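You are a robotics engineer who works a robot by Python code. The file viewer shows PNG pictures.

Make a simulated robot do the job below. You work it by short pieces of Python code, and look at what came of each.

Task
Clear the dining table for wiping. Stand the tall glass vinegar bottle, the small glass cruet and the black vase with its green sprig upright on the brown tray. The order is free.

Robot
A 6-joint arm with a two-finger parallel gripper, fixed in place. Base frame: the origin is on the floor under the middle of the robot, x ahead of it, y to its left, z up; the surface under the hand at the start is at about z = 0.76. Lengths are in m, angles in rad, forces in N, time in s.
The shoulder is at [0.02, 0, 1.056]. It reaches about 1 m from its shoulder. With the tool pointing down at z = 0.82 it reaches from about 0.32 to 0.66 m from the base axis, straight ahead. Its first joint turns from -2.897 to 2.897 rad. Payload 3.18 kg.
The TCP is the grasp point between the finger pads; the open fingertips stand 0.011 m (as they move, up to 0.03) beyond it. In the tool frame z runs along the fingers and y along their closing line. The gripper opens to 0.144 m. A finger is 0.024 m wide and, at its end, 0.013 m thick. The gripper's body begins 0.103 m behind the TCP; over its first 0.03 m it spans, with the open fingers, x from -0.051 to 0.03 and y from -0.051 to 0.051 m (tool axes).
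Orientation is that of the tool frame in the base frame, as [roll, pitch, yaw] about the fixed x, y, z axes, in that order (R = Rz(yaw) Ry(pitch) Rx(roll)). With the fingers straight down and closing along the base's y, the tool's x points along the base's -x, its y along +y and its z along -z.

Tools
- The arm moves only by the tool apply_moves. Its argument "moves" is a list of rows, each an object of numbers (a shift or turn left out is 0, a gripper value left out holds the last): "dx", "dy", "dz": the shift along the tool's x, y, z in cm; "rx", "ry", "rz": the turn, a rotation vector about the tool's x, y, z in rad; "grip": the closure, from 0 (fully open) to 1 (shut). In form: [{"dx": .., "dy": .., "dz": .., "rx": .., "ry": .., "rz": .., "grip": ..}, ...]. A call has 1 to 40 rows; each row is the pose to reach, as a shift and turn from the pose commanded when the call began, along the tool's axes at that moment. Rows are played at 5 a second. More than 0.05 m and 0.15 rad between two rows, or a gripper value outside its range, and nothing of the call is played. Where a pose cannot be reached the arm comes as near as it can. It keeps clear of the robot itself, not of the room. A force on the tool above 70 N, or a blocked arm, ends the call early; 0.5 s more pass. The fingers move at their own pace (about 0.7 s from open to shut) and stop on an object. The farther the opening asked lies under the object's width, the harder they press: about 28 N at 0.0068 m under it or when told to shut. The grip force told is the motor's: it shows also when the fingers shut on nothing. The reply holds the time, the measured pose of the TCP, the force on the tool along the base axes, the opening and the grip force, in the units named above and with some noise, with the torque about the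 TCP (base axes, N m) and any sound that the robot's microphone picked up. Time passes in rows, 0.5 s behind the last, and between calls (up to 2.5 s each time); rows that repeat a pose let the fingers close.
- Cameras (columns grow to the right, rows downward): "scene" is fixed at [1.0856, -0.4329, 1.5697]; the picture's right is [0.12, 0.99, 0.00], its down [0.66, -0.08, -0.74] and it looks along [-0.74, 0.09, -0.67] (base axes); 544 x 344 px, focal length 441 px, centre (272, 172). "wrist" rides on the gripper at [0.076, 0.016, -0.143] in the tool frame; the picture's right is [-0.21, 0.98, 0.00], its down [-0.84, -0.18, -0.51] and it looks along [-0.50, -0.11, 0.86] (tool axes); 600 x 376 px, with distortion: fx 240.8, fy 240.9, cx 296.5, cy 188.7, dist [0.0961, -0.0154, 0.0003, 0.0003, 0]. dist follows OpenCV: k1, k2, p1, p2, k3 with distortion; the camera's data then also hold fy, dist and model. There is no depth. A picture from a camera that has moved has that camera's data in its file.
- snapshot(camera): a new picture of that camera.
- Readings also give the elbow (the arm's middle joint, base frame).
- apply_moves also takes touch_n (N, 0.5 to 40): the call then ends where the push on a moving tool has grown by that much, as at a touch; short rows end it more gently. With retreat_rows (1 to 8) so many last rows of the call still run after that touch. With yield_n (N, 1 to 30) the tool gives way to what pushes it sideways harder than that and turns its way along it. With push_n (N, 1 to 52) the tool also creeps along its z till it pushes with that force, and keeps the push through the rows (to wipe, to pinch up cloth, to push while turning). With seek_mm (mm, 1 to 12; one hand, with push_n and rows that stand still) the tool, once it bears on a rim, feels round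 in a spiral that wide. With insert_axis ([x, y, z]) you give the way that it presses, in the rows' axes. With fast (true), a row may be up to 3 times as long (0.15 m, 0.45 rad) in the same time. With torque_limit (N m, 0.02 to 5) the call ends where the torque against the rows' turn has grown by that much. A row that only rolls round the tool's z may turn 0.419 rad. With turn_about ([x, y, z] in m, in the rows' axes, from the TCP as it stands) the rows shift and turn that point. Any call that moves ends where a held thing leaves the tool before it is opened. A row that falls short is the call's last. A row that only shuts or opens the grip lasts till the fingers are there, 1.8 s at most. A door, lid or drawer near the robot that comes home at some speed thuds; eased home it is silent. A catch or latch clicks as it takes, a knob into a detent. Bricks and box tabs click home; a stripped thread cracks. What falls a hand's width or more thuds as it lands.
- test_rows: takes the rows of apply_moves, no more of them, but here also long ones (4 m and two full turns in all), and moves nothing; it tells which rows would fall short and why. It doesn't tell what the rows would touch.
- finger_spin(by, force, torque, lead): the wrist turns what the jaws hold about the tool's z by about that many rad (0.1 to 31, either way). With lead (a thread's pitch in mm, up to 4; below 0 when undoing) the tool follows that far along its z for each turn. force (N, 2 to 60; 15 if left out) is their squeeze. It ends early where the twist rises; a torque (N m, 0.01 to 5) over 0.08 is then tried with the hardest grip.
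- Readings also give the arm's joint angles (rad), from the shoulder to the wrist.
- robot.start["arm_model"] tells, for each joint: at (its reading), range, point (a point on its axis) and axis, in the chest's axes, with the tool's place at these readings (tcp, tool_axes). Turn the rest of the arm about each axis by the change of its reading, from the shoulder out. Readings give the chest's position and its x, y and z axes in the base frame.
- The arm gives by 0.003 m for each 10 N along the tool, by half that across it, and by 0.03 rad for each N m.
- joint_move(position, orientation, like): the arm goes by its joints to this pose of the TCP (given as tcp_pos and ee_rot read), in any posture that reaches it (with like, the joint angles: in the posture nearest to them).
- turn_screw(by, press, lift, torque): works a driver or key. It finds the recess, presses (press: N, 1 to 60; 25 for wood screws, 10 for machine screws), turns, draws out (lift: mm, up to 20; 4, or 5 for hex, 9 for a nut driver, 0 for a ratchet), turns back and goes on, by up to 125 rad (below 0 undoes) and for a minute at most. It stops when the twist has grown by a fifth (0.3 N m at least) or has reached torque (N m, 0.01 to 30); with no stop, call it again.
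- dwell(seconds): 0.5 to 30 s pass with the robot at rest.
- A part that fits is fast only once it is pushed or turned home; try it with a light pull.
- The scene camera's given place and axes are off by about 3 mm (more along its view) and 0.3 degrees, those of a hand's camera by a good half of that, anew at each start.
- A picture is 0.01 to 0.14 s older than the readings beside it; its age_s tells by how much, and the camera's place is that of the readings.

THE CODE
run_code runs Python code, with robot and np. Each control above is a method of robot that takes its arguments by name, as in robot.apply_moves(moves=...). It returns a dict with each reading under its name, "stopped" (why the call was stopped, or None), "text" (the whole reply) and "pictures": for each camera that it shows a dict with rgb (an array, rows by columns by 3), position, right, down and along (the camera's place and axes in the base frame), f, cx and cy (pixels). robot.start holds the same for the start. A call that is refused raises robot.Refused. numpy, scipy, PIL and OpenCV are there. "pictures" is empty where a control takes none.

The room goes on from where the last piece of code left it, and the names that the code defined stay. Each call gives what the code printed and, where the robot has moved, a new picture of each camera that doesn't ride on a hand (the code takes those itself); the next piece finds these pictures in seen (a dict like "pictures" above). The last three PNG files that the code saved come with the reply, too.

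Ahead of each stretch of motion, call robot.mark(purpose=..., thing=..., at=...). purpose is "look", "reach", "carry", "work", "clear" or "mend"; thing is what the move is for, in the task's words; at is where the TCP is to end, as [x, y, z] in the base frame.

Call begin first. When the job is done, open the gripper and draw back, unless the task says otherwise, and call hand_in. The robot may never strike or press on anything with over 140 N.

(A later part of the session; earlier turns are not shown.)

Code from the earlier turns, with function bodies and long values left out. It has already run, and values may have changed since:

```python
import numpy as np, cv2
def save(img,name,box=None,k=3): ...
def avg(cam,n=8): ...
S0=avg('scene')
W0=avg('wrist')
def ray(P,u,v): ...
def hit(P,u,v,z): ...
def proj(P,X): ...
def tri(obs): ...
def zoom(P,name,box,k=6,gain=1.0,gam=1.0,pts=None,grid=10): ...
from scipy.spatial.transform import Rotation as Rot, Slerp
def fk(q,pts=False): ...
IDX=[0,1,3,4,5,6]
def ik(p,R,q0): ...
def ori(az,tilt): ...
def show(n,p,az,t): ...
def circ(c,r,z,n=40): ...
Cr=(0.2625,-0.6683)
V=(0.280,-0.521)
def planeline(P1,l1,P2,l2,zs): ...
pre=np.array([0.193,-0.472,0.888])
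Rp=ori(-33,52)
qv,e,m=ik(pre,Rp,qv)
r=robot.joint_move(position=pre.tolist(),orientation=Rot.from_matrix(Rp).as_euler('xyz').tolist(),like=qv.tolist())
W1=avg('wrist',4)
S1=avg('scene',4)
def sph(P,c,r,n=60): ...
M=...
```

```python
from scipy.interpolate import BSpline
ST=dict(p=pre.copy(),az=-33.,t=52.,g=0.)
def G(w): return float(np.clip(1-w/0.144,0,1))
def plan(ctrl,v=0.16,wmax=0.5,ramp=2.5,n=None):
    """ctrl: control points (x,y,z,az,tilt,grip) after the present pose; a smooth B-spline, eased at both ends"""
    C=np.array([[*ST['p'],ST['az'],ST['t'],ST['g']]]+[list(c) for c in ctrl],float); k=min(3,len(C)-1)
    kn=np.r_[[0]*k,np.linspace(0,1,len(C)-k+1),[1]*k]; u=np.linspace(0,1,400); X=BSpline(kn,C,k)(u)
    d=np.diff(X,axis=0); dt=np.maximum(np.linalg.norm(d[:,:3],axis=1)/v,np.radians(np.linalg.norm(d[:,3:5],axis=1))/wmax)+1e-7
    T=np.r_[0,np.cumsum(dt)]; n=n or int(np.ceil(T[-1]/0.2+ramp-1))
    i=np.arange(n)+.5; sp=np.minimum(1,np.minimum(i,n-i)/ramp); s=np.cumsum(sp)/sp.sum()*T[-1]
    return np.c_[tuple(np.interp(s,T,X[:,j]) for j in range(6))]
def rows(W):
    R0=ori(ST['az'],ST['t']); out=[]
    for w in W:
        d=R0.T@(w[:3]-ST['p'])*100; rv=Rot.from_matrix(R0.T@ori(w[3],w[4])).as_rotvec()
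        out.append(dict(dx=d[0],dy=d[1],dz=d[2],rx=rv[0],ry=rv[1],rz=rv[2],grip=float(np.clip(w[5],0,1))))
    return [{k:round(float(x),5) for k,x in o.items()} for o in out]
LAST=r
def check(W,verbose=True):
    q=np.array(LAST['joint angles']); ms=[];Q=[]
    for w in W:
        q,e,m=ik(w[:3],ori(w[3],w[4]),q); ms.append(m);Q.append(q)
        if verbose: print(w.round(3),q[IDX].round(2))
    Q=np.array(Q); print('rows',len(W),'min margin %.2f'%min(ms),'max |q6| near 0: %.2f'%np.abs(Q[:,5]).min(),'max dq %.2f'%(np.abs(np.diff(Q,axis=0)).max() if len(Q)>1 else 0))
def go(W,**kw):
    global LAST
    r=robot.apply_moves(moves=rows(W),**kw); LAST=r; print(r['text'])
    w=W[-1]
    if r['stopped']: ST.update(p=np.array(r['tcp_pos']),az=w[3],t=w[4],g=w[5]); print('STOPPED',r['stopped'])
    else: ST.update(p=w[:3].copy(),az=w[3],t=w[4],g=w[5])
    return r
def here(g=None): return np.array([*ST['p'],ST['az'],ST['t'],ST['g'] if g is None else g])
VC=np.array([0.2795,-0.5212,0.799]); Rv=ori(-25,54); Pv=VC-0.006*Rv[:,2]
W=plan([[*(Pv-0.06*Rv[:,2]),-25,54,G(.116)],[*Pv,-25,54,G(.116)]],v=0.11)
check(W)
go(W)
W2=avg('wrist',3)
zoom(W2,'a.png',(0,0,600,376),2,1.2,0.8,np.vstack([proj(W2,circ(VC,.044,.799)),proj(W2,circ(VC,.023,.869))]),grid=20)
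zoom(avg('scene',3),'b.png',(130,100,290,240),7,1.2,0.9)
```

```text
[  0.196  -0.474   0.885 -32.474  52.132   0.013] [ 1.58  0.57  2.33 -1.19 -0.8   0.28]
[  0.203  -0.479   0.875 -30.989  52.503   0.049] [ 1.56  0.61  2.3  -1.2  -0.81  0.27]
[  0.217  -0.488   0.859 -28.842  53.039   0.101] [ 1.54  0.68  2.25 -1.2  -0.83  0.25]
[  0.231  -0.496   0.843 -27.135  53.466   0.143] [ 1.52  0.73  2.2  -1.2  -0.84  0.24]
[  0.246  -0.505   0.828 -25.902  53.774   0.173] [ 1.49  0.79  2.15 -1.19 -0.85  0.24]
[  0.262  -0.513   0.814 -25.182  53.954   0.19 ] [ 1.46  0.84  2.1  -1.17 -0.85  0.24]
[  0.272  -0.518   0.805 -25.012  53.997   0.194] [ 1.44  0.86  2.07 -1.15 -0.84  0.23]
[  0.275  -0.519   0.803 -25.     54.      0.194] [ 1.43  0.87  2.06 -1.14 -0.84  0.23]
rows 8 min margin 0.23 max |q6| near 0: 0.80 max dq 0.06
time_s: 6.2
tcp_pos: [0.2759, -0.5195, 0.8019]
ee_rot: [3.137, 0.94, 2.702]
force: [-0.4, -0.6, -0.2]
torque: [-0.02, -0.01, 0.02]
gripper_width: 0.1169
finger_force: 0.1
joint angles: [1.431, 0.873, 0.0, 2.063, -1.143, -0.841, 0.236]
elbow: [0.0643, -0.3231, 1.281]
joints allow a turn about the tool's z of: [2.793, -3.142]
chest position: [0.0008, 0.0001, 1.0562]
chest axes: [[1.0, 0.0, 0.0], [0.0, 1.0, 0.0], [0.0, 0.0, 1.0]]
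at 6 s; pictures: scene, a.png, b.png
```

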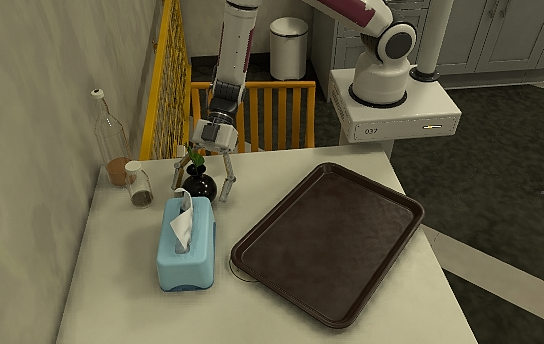

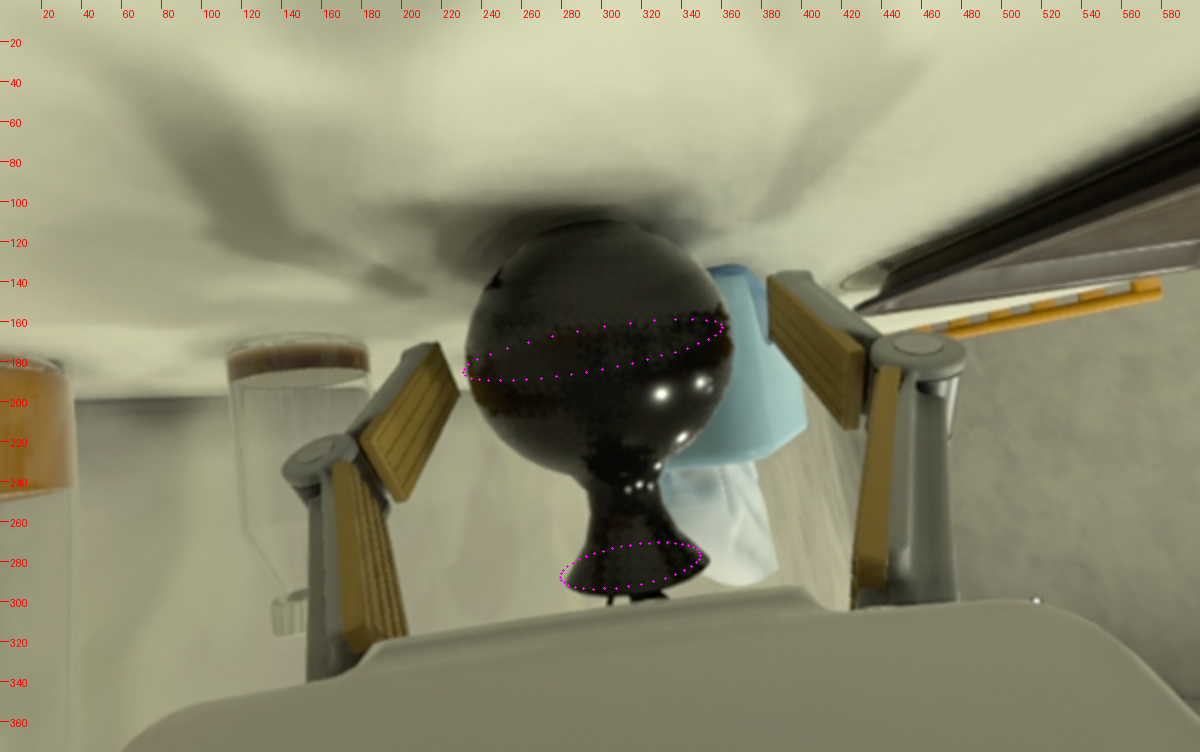

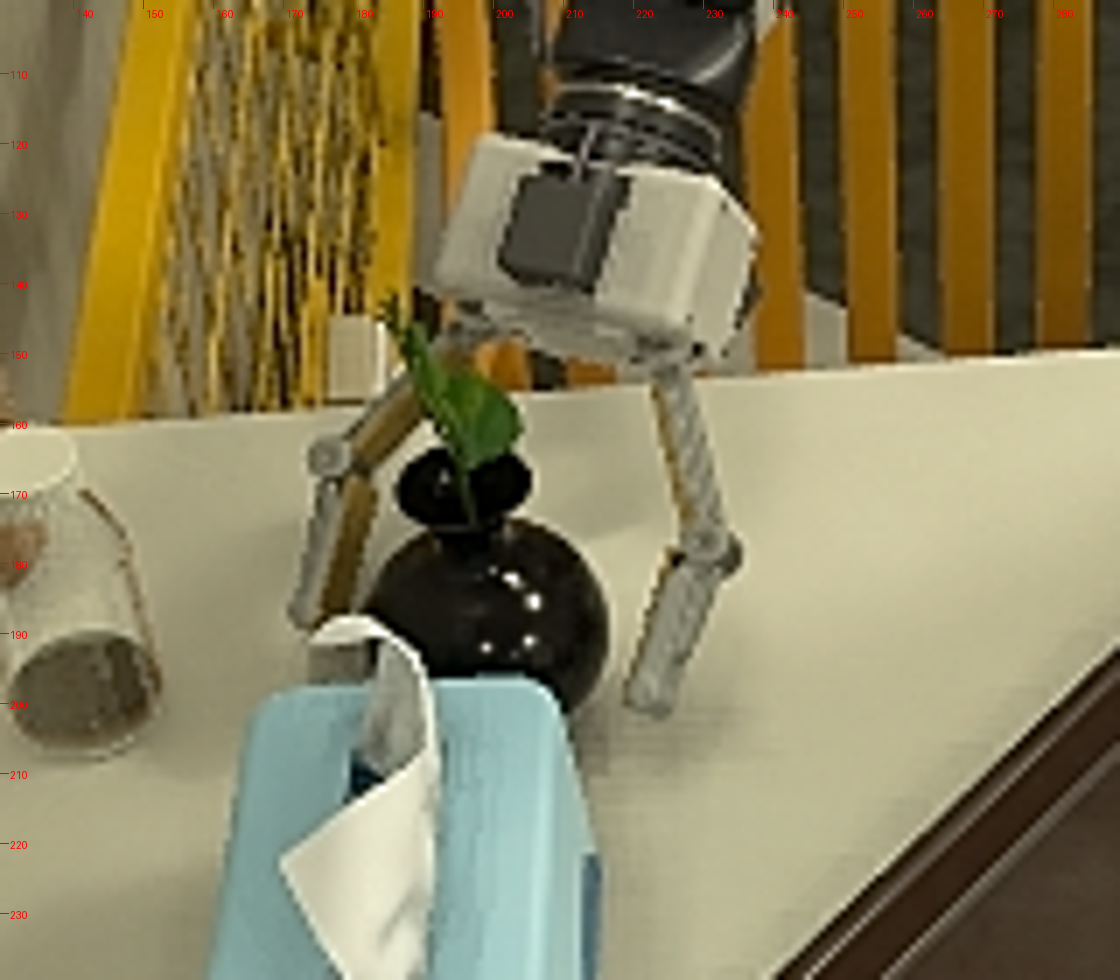

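```python
go(np.array([here(G(.072)),here(G(.072))]))
W3=avg('wrist',3); zoom(W3,'a.png',(140,80,480,330),3,1.3,0.8,np.vstack([proj(W3,circ(VC,.044,.799)),proj(W3,circ(VC,.023,.869))]),grid=20)
g=ST['g']; TV=np.array([0.456,-0.168])
Wc=plan([[0.272,-0.517,0.86,-25,54,g],[0.275,-0.44,0.875,-15,54,g],[0.39,-0.25,0.87,12,54,g],[*TV,0.865,18,54,g],[*TV,0.822,18,54,g]],v=0.17)
check(Wc)
# tray floor height from its inner edges
print(tri([(S0,241.5,257),(W0,277,260),(W1,431,100)]))
for X in planeline(S0,((246,249.5),(320,174.5)),W0,((280,247),(390,121)),(.765,.77,.775)): print(X)
zoom(W0,'b.png',(250,90,520,310),4,1.6,0.6)
```

```text
time_s: 7.2
tcp_pos: [0.276, -0.5196, 0.8019]
ee_rot: [3.14, 0.943, 2.704]
force: [0.3, -0.3, 1.0]
mean force: [0.13, -0.04, -0.28]
torque: [-0.04, -0.02, 0.01]
gripper_width: 0.0878
finger_force: 27.8
joint angles: [1.429, 0.873, 0.0, 2.063, -1.14, -0.841, 0.232]
elbow: [0.0643, -0.3231, 1.281]
joints allow a turn about the tool's z of: [2.793, -3.142]
chest position: [0.0008, 0.0001, 1.0562]
chest axes: [[1.0, 0.0, 0.0], [0.0, 1.0, 0.0], [0.0, 0.0, 1.0]]
[  0.275  -0.519   0.809 -24.975  54.      0.5  ] [ 1.43  0.85  2.07 -1.15 -0.84  0.25]
[  0.274  -0.515   0.829 -24.521  54.      0.5  ] [ 1.43  0.8   2.09 -1.19 -0.83  0.29]
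[  0.275  -0.494   0.855 -21.93   54.      0.5  ] [ 1.44  0.72  2.14 -1.26 -0.83  0.32]
[  0.282  -0.463   0.867 -17.791  54.      0.5  ] [ 1.43  0.68  2.2  -1.32 -0.85  0.32]
[  0.292  -0.431   0.87  -13.419  54.      0.5  ] [ 1.41  0.65  2.25 -1.35 -0.87  0.29]
[ 0.306 -0.399  0.872 -9.108 54.     0.5  ] [ 1.37  0.64  2.29 -1.37 -0.88  0.25]
[ 0.321 -0.369  0.872 -4.92  54.     0.5  ] [ 1.33  0.63  2.33 -1.38 -0.89  0.22]
[ 0.338 -0.339  0.872 -0.887 54.     0.5  ] [ 1.27  0.62  2.36 -1.38 -0.9   0.2 ]
[ 0.355 -0.31   0.871  2.958 54.     0.5  ] [ 1.21  0.61  2.39 -1.37 -0.91  0.17]
[ 0.374 -0.282  0.87   6.57  54.     0.5  ] [ 1.14  0.61  2.41 -1.35 -0.91  0.15]
[ 0.393 -0.253  0.869  9.877 54.     0.5  ] [ 1.07  0.61  2.42 -1.32 -0.91  0.13]
[ 0.412 -0.226  0.867 12.825 54.     0.5  ] [ 0.98  0.62  2.43 -1.27 -0.91  0.11]
[ 0.432 -0.199  0.862 15.42  54.     0.5  ] [ 0.9   0.63  2.43 -1.22 -0.91  0.09]
[ 0.45  -0.175  0.847 17.453 54.     0.5  ] [ 0.82  0.68  2.42 -1.15 -0.93  0.05]
[ 0.456 -0.168  0.829 17.972 54.     0.5  ] [ 0.79  0.74  2.41 -1.1  -0.94 -0.  ]
[ 0.456 -0.168  0.822 18.    54.     0.5  ] [ 0.79  0.76  2.4  -1.09 -0.95 -0.02]
rows 16 min margin 0.13 max |q6| near 0: 0.83 max dq 0.09
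(array([ 0.4771, -0.4277,  0.7704]), [array([0.6, 0.1]), array([ 0.8, -0.6]), array([-2.2,  1.8])])
[ 0.4147 -0.3814  0.765 ]
[ 0.3389 -0.3059  0.77  ]
[ 0.2631 -0.2304  0.775 ]
at 7 s; pictures: scene, a.png, b.png
```

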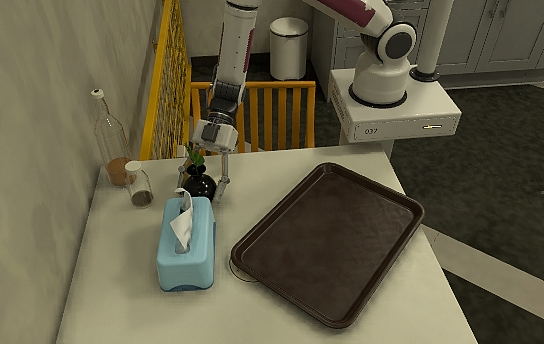

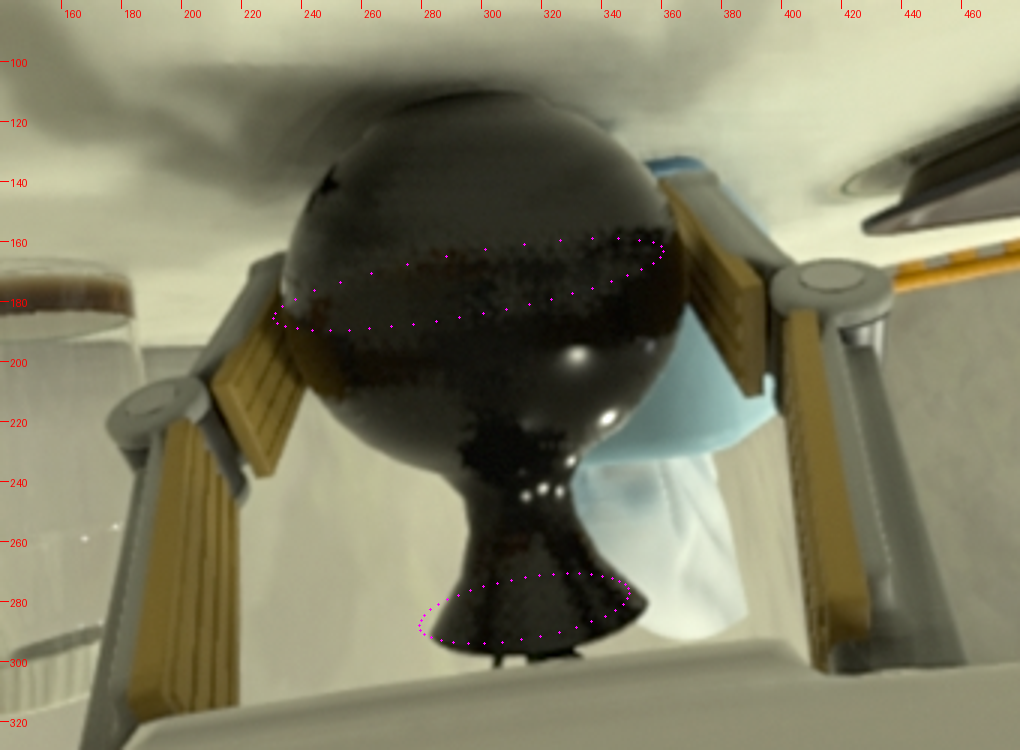

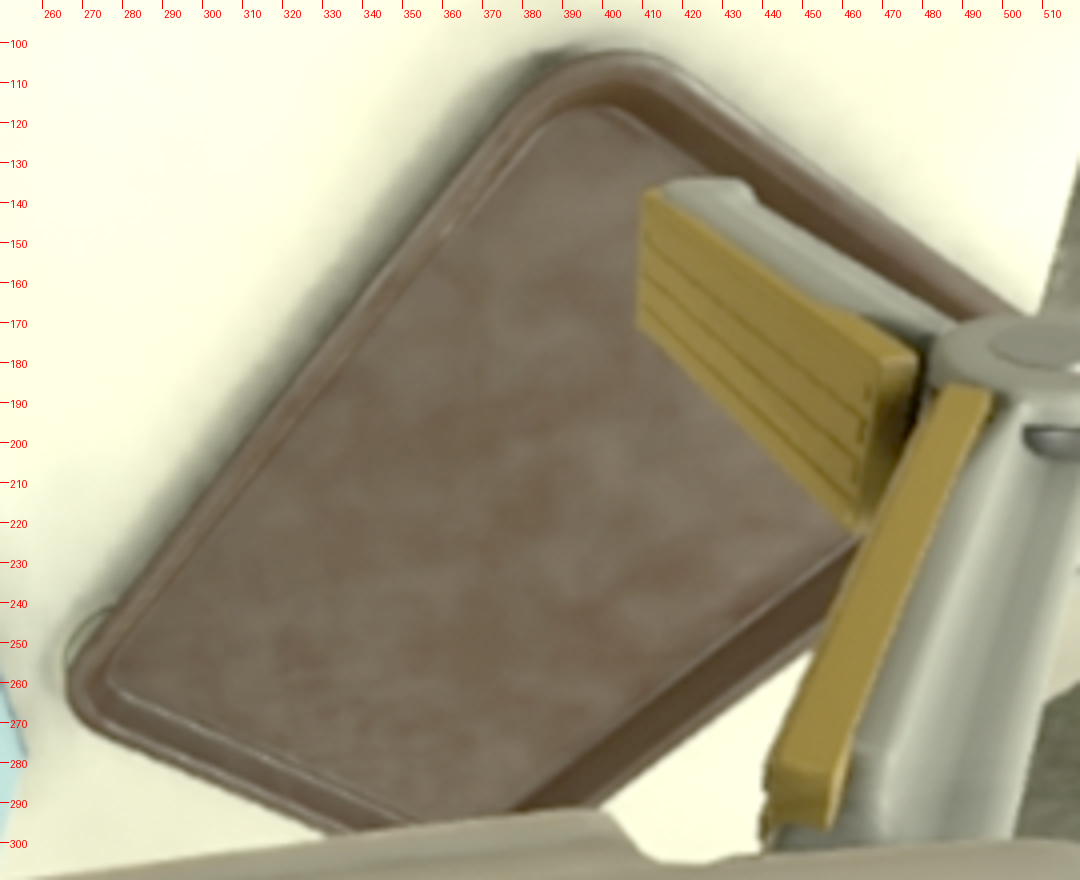

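```python
robot.mark(purpose='carry',thing='black vase',at=[*TV,0.808])
go(Wc)
W4=avg('wrist',3); zoom(W4,'a.png',(140,60,480,330),3,1.5,0.6,None,grid=20)
zoom(avg('scene',3),'b.png',(220,100,440,340),5,1.3,0.7)
```

```text
time_s: 11.0
tcp_pos: [0.4555, -0.1692, 0.8226]
ee_rot: [3.141, 0.941, -2.826]
force: [0.1, -0.4, -0.6]
torque: [0.03, 0.0, 0.02]
gripper_width: 0.0878
finger_force: 28.3
joint angles: [0.792, 0.756, 0.0, 2.403, -1.096, -0.949, -0.019]
elbow: [0.23, -0.2113, 1.3168]
joints allow a turn about the tool's z of: [2.967, -2.967]
chest position: [0.0008, 0.0001, 1.0562]
chest axes: [[1.0, 0.0, 0.0], [0.0, 1.0, 0.0], [0.0, 0.0, 1.0]]
at 11 s; pictures: scene, a.png, b.png
```

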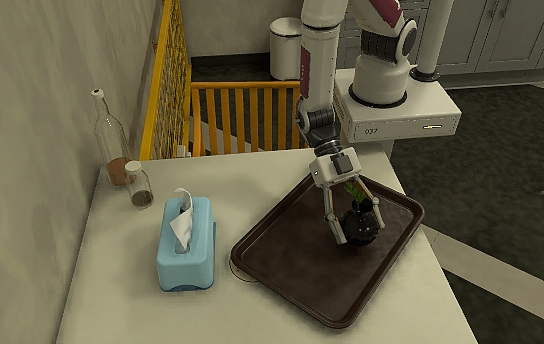

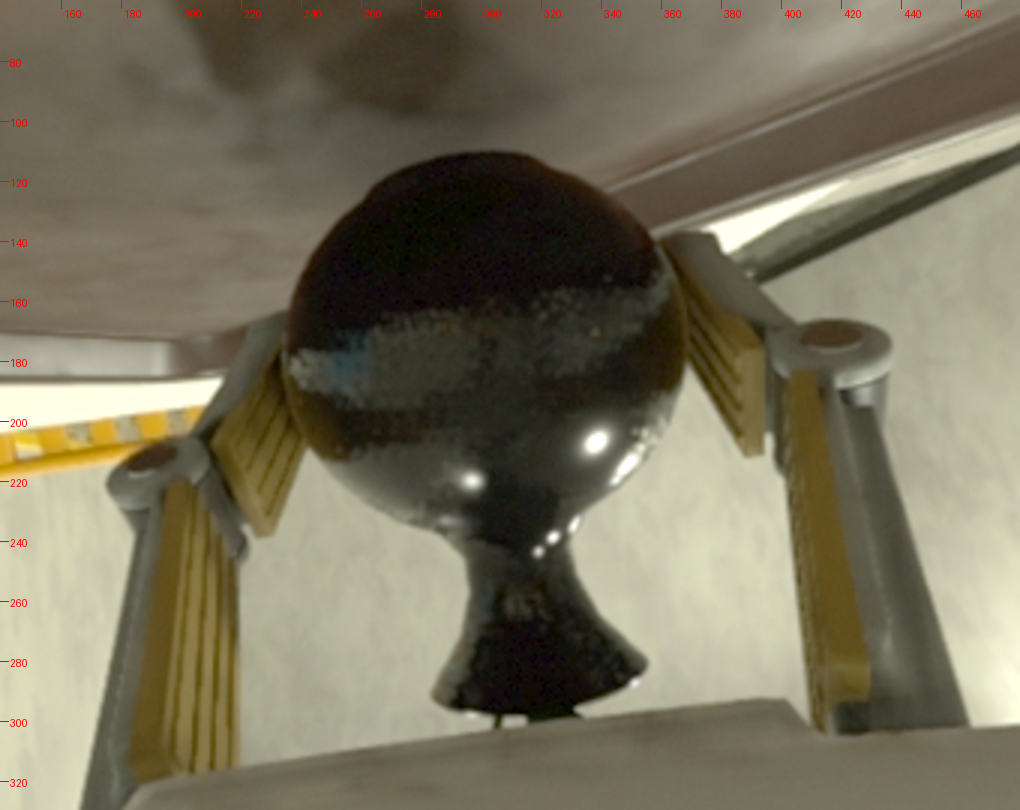

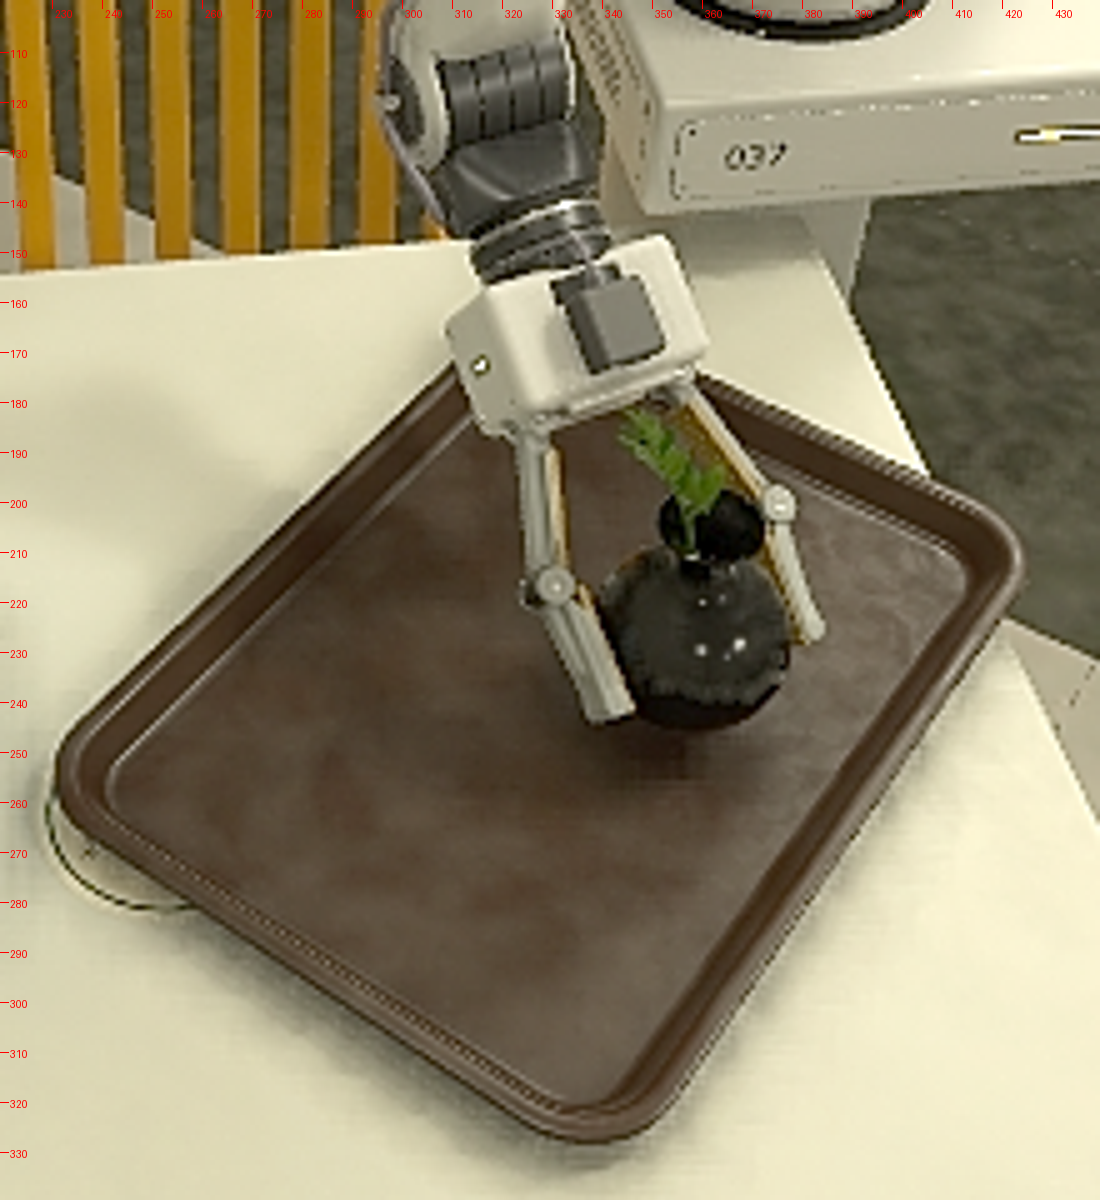

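```python
def down(zs):
    W=np.tile(here(),(len(zs),1)); W[:,2]=zs; return W
r=go(down(np.r_[0.818,0.8145,np.arange(0.8125,0.8015,-0.0015)]),touch_n=2.5)
W5=avg('wrist',3); zoom(W5,'a.png',(140,60,480,330),3,1.5,0.6,None,grid=20)
```

```text
time_s: 13.7
tcp_pos: [0.4568, -0.1677, 0.8059]
ee_rot: [-3.138, 0.942, -2.824]
force: [-0.8, -0.1, 0.2]
torque: [0.01, 0.0, 0.06]
gripper_width: 0.0878
finger_force: 27.5
joint angles: [0.792, 0.812, 0.0, 2.391, -1.07, -0.97, -0.068]
elbow: [0.2394, -0.2198, 1.2985]
joints allow a turn about the tool's z of: [2.967, -2.793]
chest position: [0.0008, 0.0001, 1.0562]
chest axes: [[1.0, 0.0, 0.0], [0.0, 1.0, 0.0], [0.0, 0.0, 1.0]]
stopped in row 10: the force on the tool changed by as much as was asked; the commanded pose now lies on the row's line, as far along as the tool got
STOPPED stopped in row 10: the force on the tool changed by as much as was asked; the commanded pose now lies on the row's line, as far along as the tool got
at 14 s; pictures: scene, a.png
```

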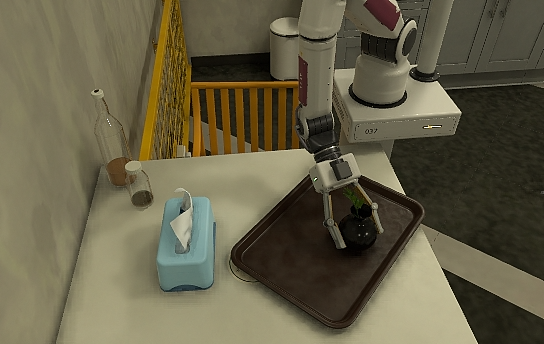

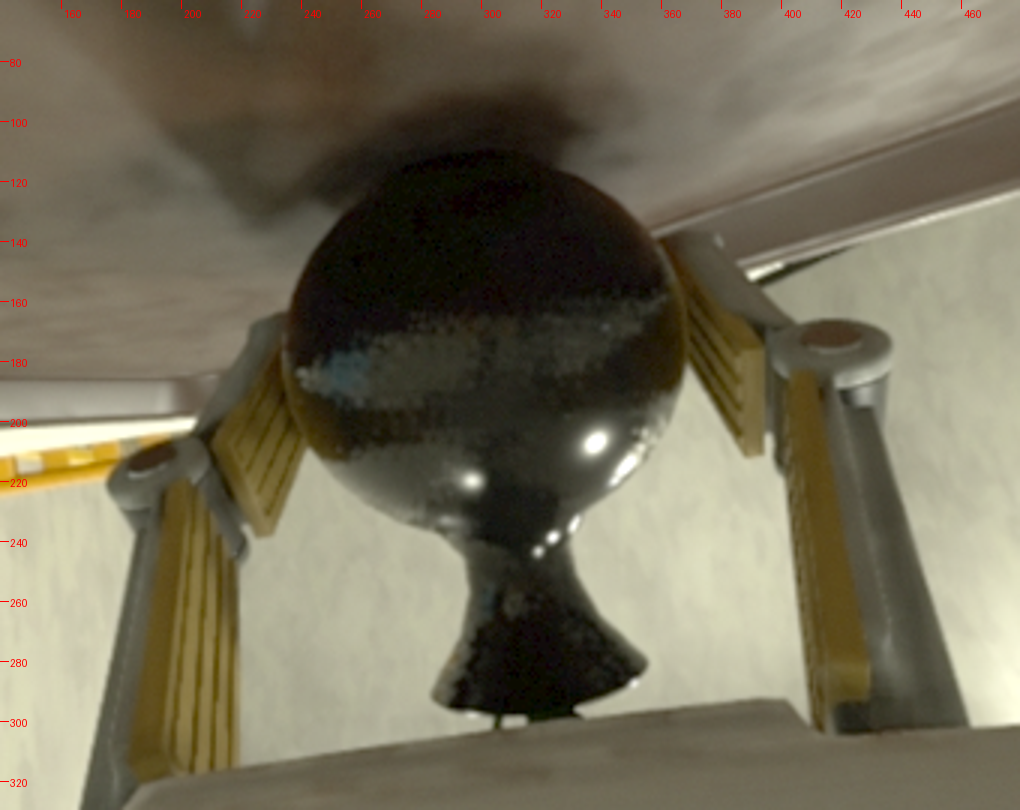

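```python
ST['p']=np.array([*TV,0.8055])
Rv=ori(18,54); back=ST['p']-0.105*Rv[:,2]+[0,-0.004,0]
Wr=np.vstack([here(G(.112)),plan([[*back,16,53,G(.112)]],v=0.14)]); Wr[:,5]=G(.112)
Wr=np.vstack([Wr[:1],Wr])
check(Wr)
robot.mark(purpose='clear',thing='black vase',at=back.tolist())
go(Wr)
W6=avg('wrist',3); zoom(W6,'a.png',(0,0,600,376),2,1.4,0.7,proj(W6,circ((.4607,-.1665),.023,.873)),grid=20)
zoom(avg('scene',3),'b.png',(220,100,440,340),5,1.3,0.7)
```

```text
[ 0.456 -0.168  0.806 18.    54.     0.222] [ 0.79  0.81  2.39 -1.07 -0.97 -0.06]
[ 0.456 -0.168  0.806 18.    54.     0.222] [ 0.79  0.81  2.39 -1.07 -0.97 -0.06]
[ 0.452 -0.17   0.809 17.889 53.944  0.222] [ 0.8   0.8   2.4  -1.08 -0.97 -0.06]
[ 0.438 -0.175  0.819 17.556 53.778  0.222] [ 0.84  0.76  2.43 -1.12 -0.96 -0.05]
[ 0.416 -0.183  0.836 17.    53.5    0.222] [ 0.91  0.7   2.47 -1.19 -0.94 -0.03]
[ 0.393 -0.192  0.854 16.444 53.222  0.222] [ 0.98  0.64  2.5  -1.27 -0.93 -0.  ]
[ 0.38  -0.197  0.864 16.111 53.056  0.222] [ 1.02  0.6   2.52 -1.32 -0.92  0.03]
[ 0.375 -0.198  0.867 16.    53.     0.222] [ 1.04  0.59  2.53 -1.34 -0.92  0.04]
rows 8 min margin 0.04 max |q6| near 0: 0.92 max dq 0.08
time_s: 16.1
tcp_pos: [0.374, -0.1968, 0.8666]
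ee_rot: [3.136, 0.925, -2.868]
force: [0.0, 0.0, 0.8]
torque: [0.0, -0.02, 0.01]
gripper_width: 0.1122
finger_force: 0.1
joint angles: [1.042, 0.592, 0.0, 2.525, -1.34, -0.92, 0.033]
elbow: [0.1461, -0.2164, 1.3622]
joints allow a turn about the tool's z of: [2.967, -2.967]
chest position: [0.0008, 0.0001, 1.0562]
chest axes: [[1.0, 0.0, 0.0], [0.0, 1.0, 0.0], [0.0, 0.0, 1.0]]
at 16 s; pictures: scene, a.png, b.png
```

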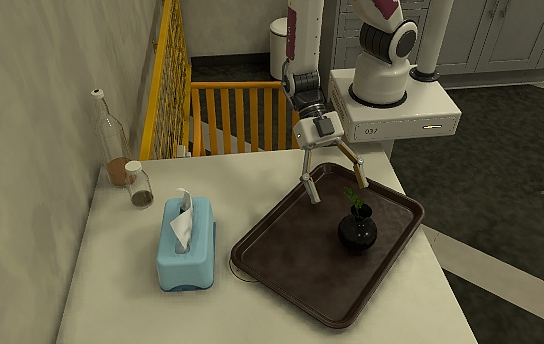

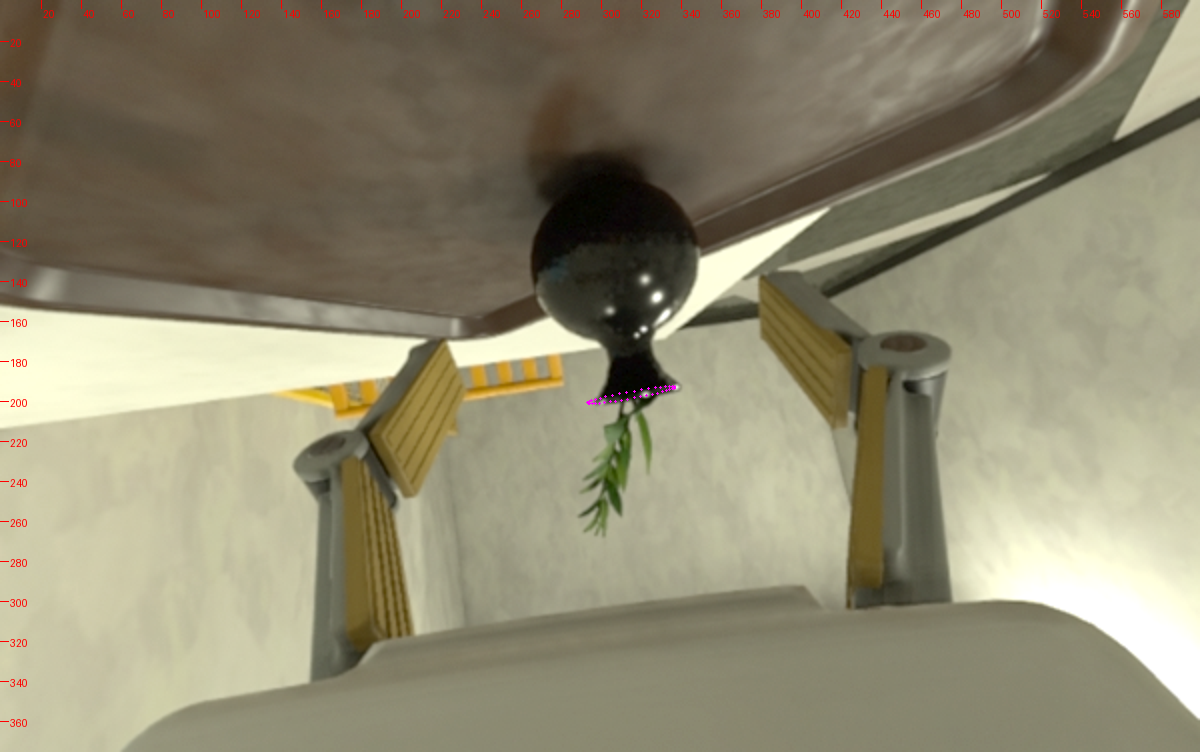

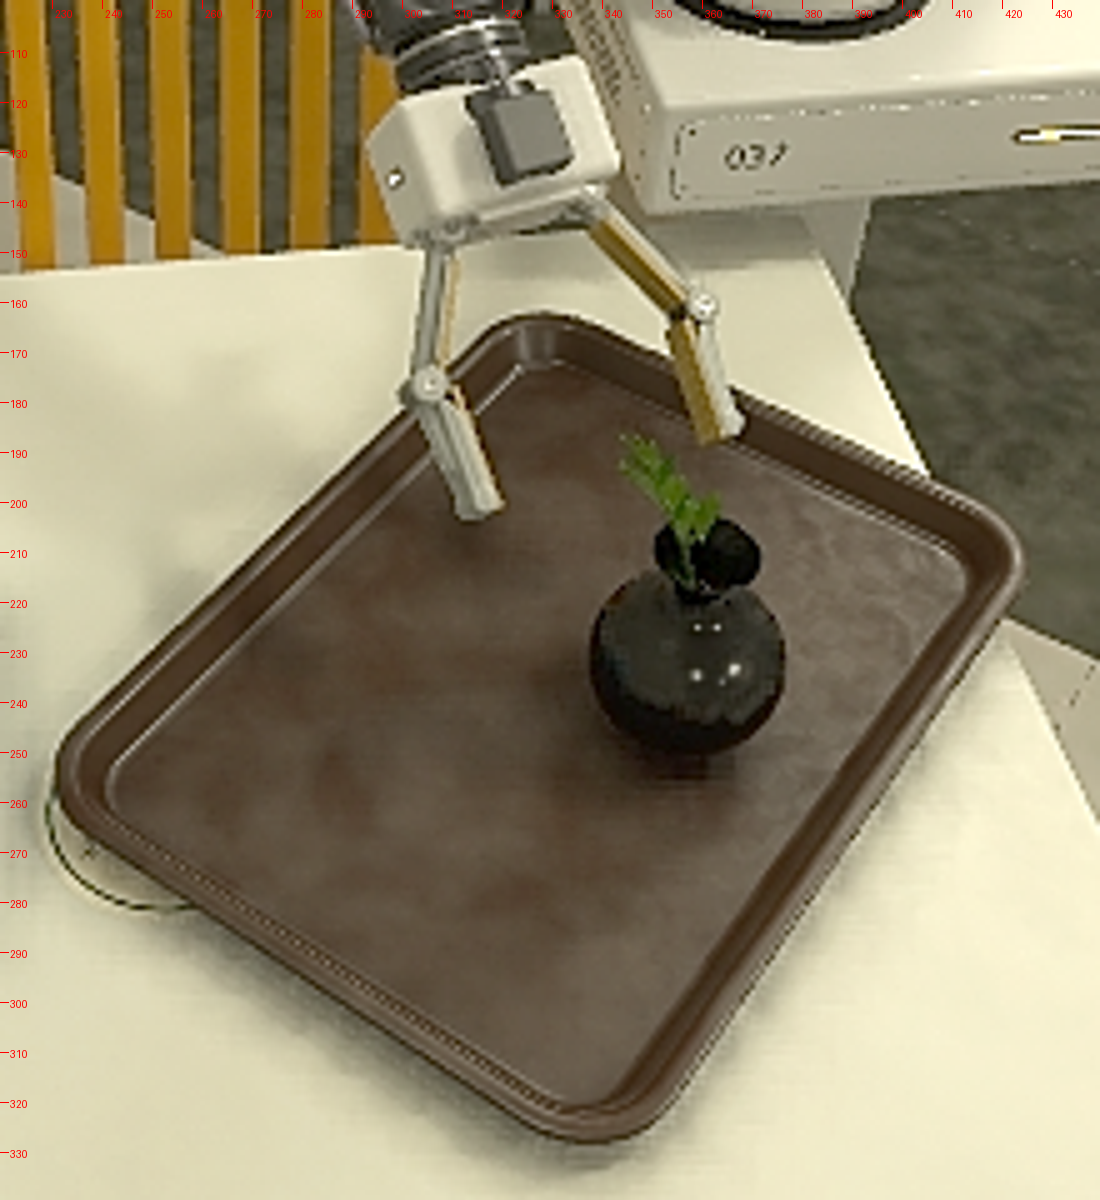

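```python
CC=np.array([0.2627,-0.6685]); BB=np.array([0.168,-0.7285])
M=np.vstack([circ(CC,.026,z) for z in (.762,.80,.84)]+[circ(CC,.018,.8815)]+[circ(BB,.0335,z) for z in (.762,.805,.87,.925)]+[circ(BB,.014,1.03)])
zoom(W2,'a.png',(0,150,240,376),5,1.2,1.0,proj(W2,M))
def handpts(w):
    wd=0.144*(1-w[5]); ext=0.011+0.064*(np.sqrt(1-((wd/2-0.029)/0.064)**2)-np.sqrt(1-(0.043/0.064)**2)); P=[]
    for s in (1,-1):
        for x in (-.012,.012):
            for z in np.linspace(ext,ext-.05,5): P+= [[x,s*wd/2,z],[x,s*(wd/2+.014),z]]
            for f in np.linspace(0,1,5): P.append([x*1.3,s*((wd/2+.026)*(1-f)+.051*f),(ext-.055)*(1-f)-.103*f])
    for z in (-.103,-.14,-.18):
        for y in np.linspace(-.053,.053,5):
            for x in np.linspace(-.051,.035,4): P.append([x,y,z])
    for x in (.06,.1):
        for y in(-.03,.06):
            for z in(-.125,-.18): P.append([x,y,z])
    return w[:3]+np.array(P)@ori(w[3],w[4]).T
def dcyl(P,c,r,z0,z1):
    a=np.hypot(P[:,0]-c[0],P[:,1]-c[1])-r; b=np.maximum(z0-P[:,2],P[:,2]-z1); return (np.hypot(np.maximum(a,0),np.maximum(b,0))+np.minimum(np.maximum(a,b),0)).min()
def dbox(P,lo,hi):
    d=np.maximum(np.array(lo)-P,P-np.array(hi)); return (np.linalg.norm(np.maximum(d,0),axis=1)+np.minimum(d.max(1),0)).min()
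OBS=dict(vase=lambda P:min(dcyl(P,(.4607,-.1665),.045,.76,.845),dcyl(P,(.4607,-.1665),.025,.76,.88),dcyl(P,(.456,-.19),.025,.88,.94)),
 cruet=lambda P:min(dcyl(P,CC,.027,.76,.855),dcyl(P,CC,.019,.76,.883)),
 bottle=lambda P:min(dcyl(P,BB,.0345,.76,.94),dcyl(P,BB,.025,.76,.96),dcyl(P,BB,.015,.76,1.035)),
 box=lambda P:min(dbox(P,(.352,-.61,.76),(.55,-.483,.85)),dbox(P,(.37,-.59,.76),(.53,-.52,.94))),
 wall=lambda P:P[:,1].min()+.80, low=lambda P:P[:,2].min()-.76, ped=lambda P:dbox(P,(-.2,-.11,.8),(.155,.22,.9)))
def clear(W,held=None):
    for k,f in OBS.items():
        d=[f(handpts(w)) for w in W]; s='%s hand %.3f @%d'%(k,min(d),np.argmin(d))
        if held: d=[f(held(w)) for w in W]; s+='  held %.3f @%d'%(min(d),np.argmin(d))
        print(s)
Rc=ori(-67,52); Pc=np.array([*CC,0.815])-0.006*Rc[:,2]; gc=G(.078)
Wa=plan([[0.35,-0.28,0.88,8,53,G(.10)],[0.26,-0.46,0.90,-35,52,gc],[*(Pc-0.12*Rc[:,2]),-67,52,gc],[*(Pc-0.06*Rc[:,2]),-67,52,gc],[*Pc,-67,52,gc]],v=0.19,wmax=0.6,ramp=3)
check(Wa); clear(Wa)
```

```text
[ 0.373 -0.204  0.868 15.386 52.999  0.228] [ 1.05  0.58  2.52 -1.35 -0.92  0.05]
[ 0.367 -0.222  0.871 13.299 52.986  0.246] [ 1.09  0.58  2.5  -1.37 -0.91  0.07]
[ 0.356 -0.252  0.875  9.108 52.937  0.275] [ 1.15  0.57  2.48 -1.38 -0.9   0.11]
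[ 0.342 -0.287  0.88   3.124 52.843  0.307] [ 1.22  0.56  2.46 -1.36 -0.89  0.15]
[ 0.327 -0.322  0.884 -3.654 52.721  0.338] [ 1.27  0.55  2.45 -1.32 -0.88  0.18]
[  0.313  -0.355   0.887 -10.597  52.59    0.364] [ 1.31  0.54  2.44 -1.25 -0.86  0.2 ]
[  0.299  -0.385   0.89  -17.539  52.459   0.387] [ 1.33  0.53  2.43 -1.16 -0.83  0.21]
[  0.286  -0.414   0.892 -24.483  52.334   0.407] [ 1.35  0.53  2.42 -1.07 -0.8   0.22]
[  0.273  -0.442   0.894 -31.426  52.222   0.424] [ 1.35  0.52  2.4  -0.95 -0.77  0.23]
[  0.262  -0.469   0.895 -38.369  52.13    0.438] [ 1.35  0.53  2.38 -0.83 -0.74  0.22]
[  0.251  -0.497   0.895 -45.313  52.062   0.449] [ 1.33  0.54  2.34 -0.69 -0.7   0.21]
[  0.242  -0.525   0.894 -52.257  52.018   0.456] [ 1.32  0.56  2.3  -0.53 -0.65  0.18]
[  0.236  -0.556   0.888 -59.201  52.001   0.458] [ 1.29  0.59  2.24 -0.36 -0.61  0.14]
[  0.236  -0.591   0.875 -64.823  52.      0.458] [ 1.27  0.66  2.14 -0.2  -0.57  0.08]
[  0.244  -0.622   0.854 -66.696  52.      0.458] [ 1.25  0.75  2.03 -0.14 -0.54  0.06]
[  0.253  -0.646   0.834 -66.981  52.      0.458] [ 1.25  0.82  1.93 -0.13 -0.52  0.06]
[  0.259  -0.66    0.823 -67.     52.      0.458] [ 1.25  0.87  1.87 -0.13 -0.51  0.06]
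[  0.261  -0.664   0.819 -67.     52.      0.458] [ 1.25  0.88  1.85 -0.13 -0.5   0.06]
rows 18 min margin 0.05 max |q6| near 0: 0.50 max dq 0.18
vase hand 0.041 @0
cruet hand 0.012 @17
bottle hand 0.023 @16
box hand 0.040 @17
wall hand 0.089 @17
low hand 0.033 @17
ped hand 0.091 @0
at 16 s; pictures: a.png
```

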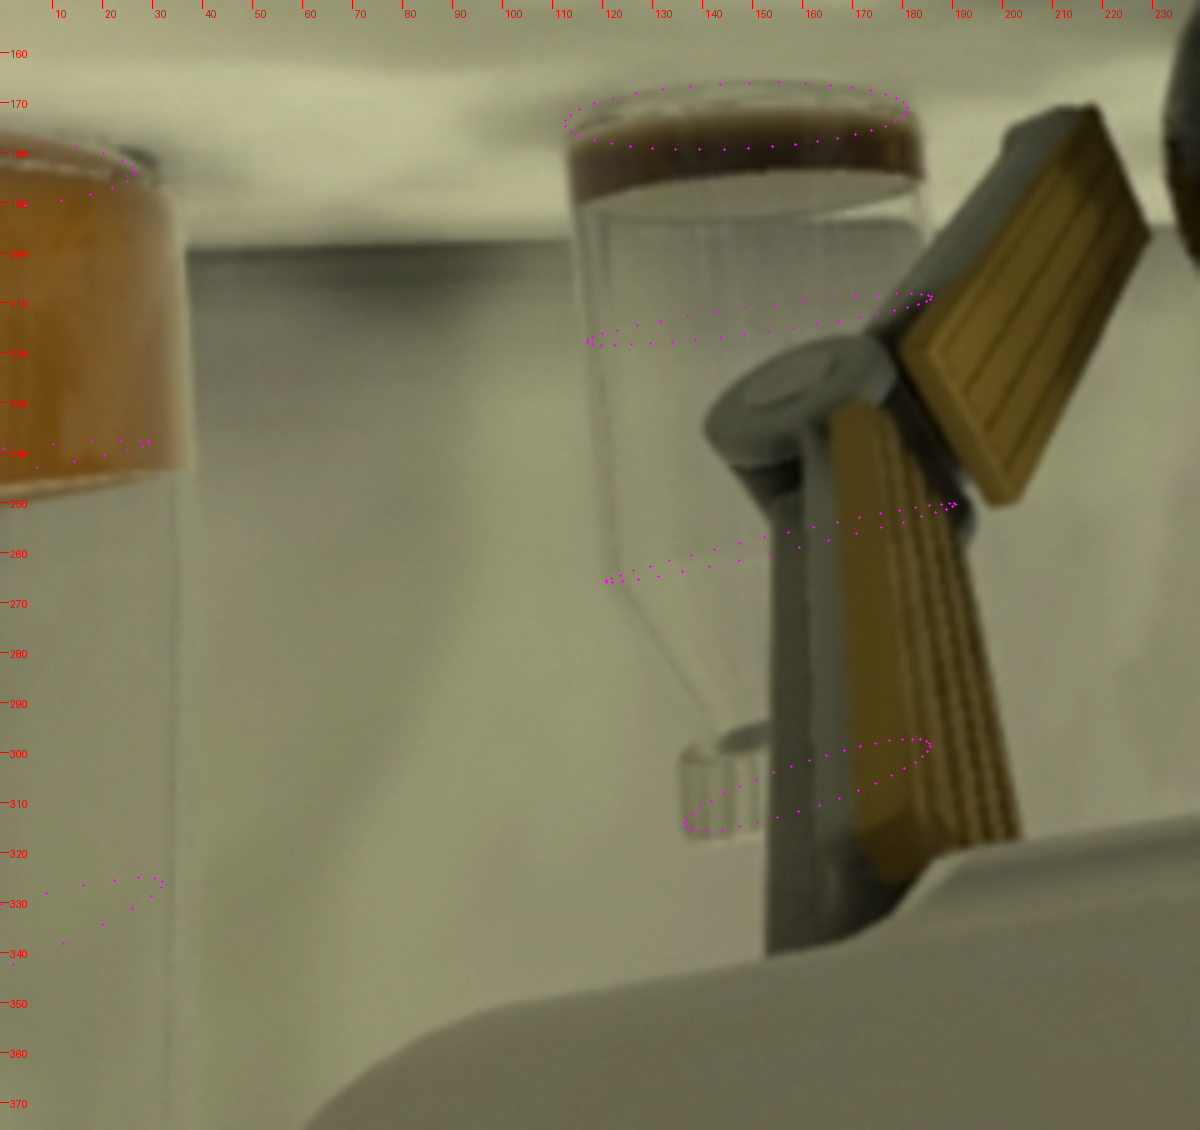

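```python
robot.mark(purpose='reach',thing='small glass cruet',at=Pc.tolist())
go(Wa)
W7=avg('wrist',3); zoom(W7,'a.png',(0,0,600,376),2,1.2,0.9,proj(W7,M),grid=20)
zoom(avg('scene',3),'b.png',(70,70,230,230),7,1.2,0.9)
```

```text
time_s: 20.3
tcp_pos: [0.2615, -0.6641, 0.8178]
ee_rot: [3.134, 0.904, 1.962]
force: [0.7, 0.0, 0.5]
torque: [-0.02, 0.04, 0.0]
gripper_width: 0.0784
finger_force: 0.0
joint angles: [1.246, 0.885, 0.0, 1.848, -0.126, -0.499, 0.068]
elbow: [0.1232, -0.3131, 1.2766]
joints allow a turn about the tool's z of: [2.967, -2.967]
chest position: [0.0008, 0.0001, 1.0562]
chest axes: [[1.0, 0.0, 0.0], [0.0, 1.0, 0.0], [0.0, 0.0, 1.0]]
at 20 s; pictures: scene, a.png, b.png
```

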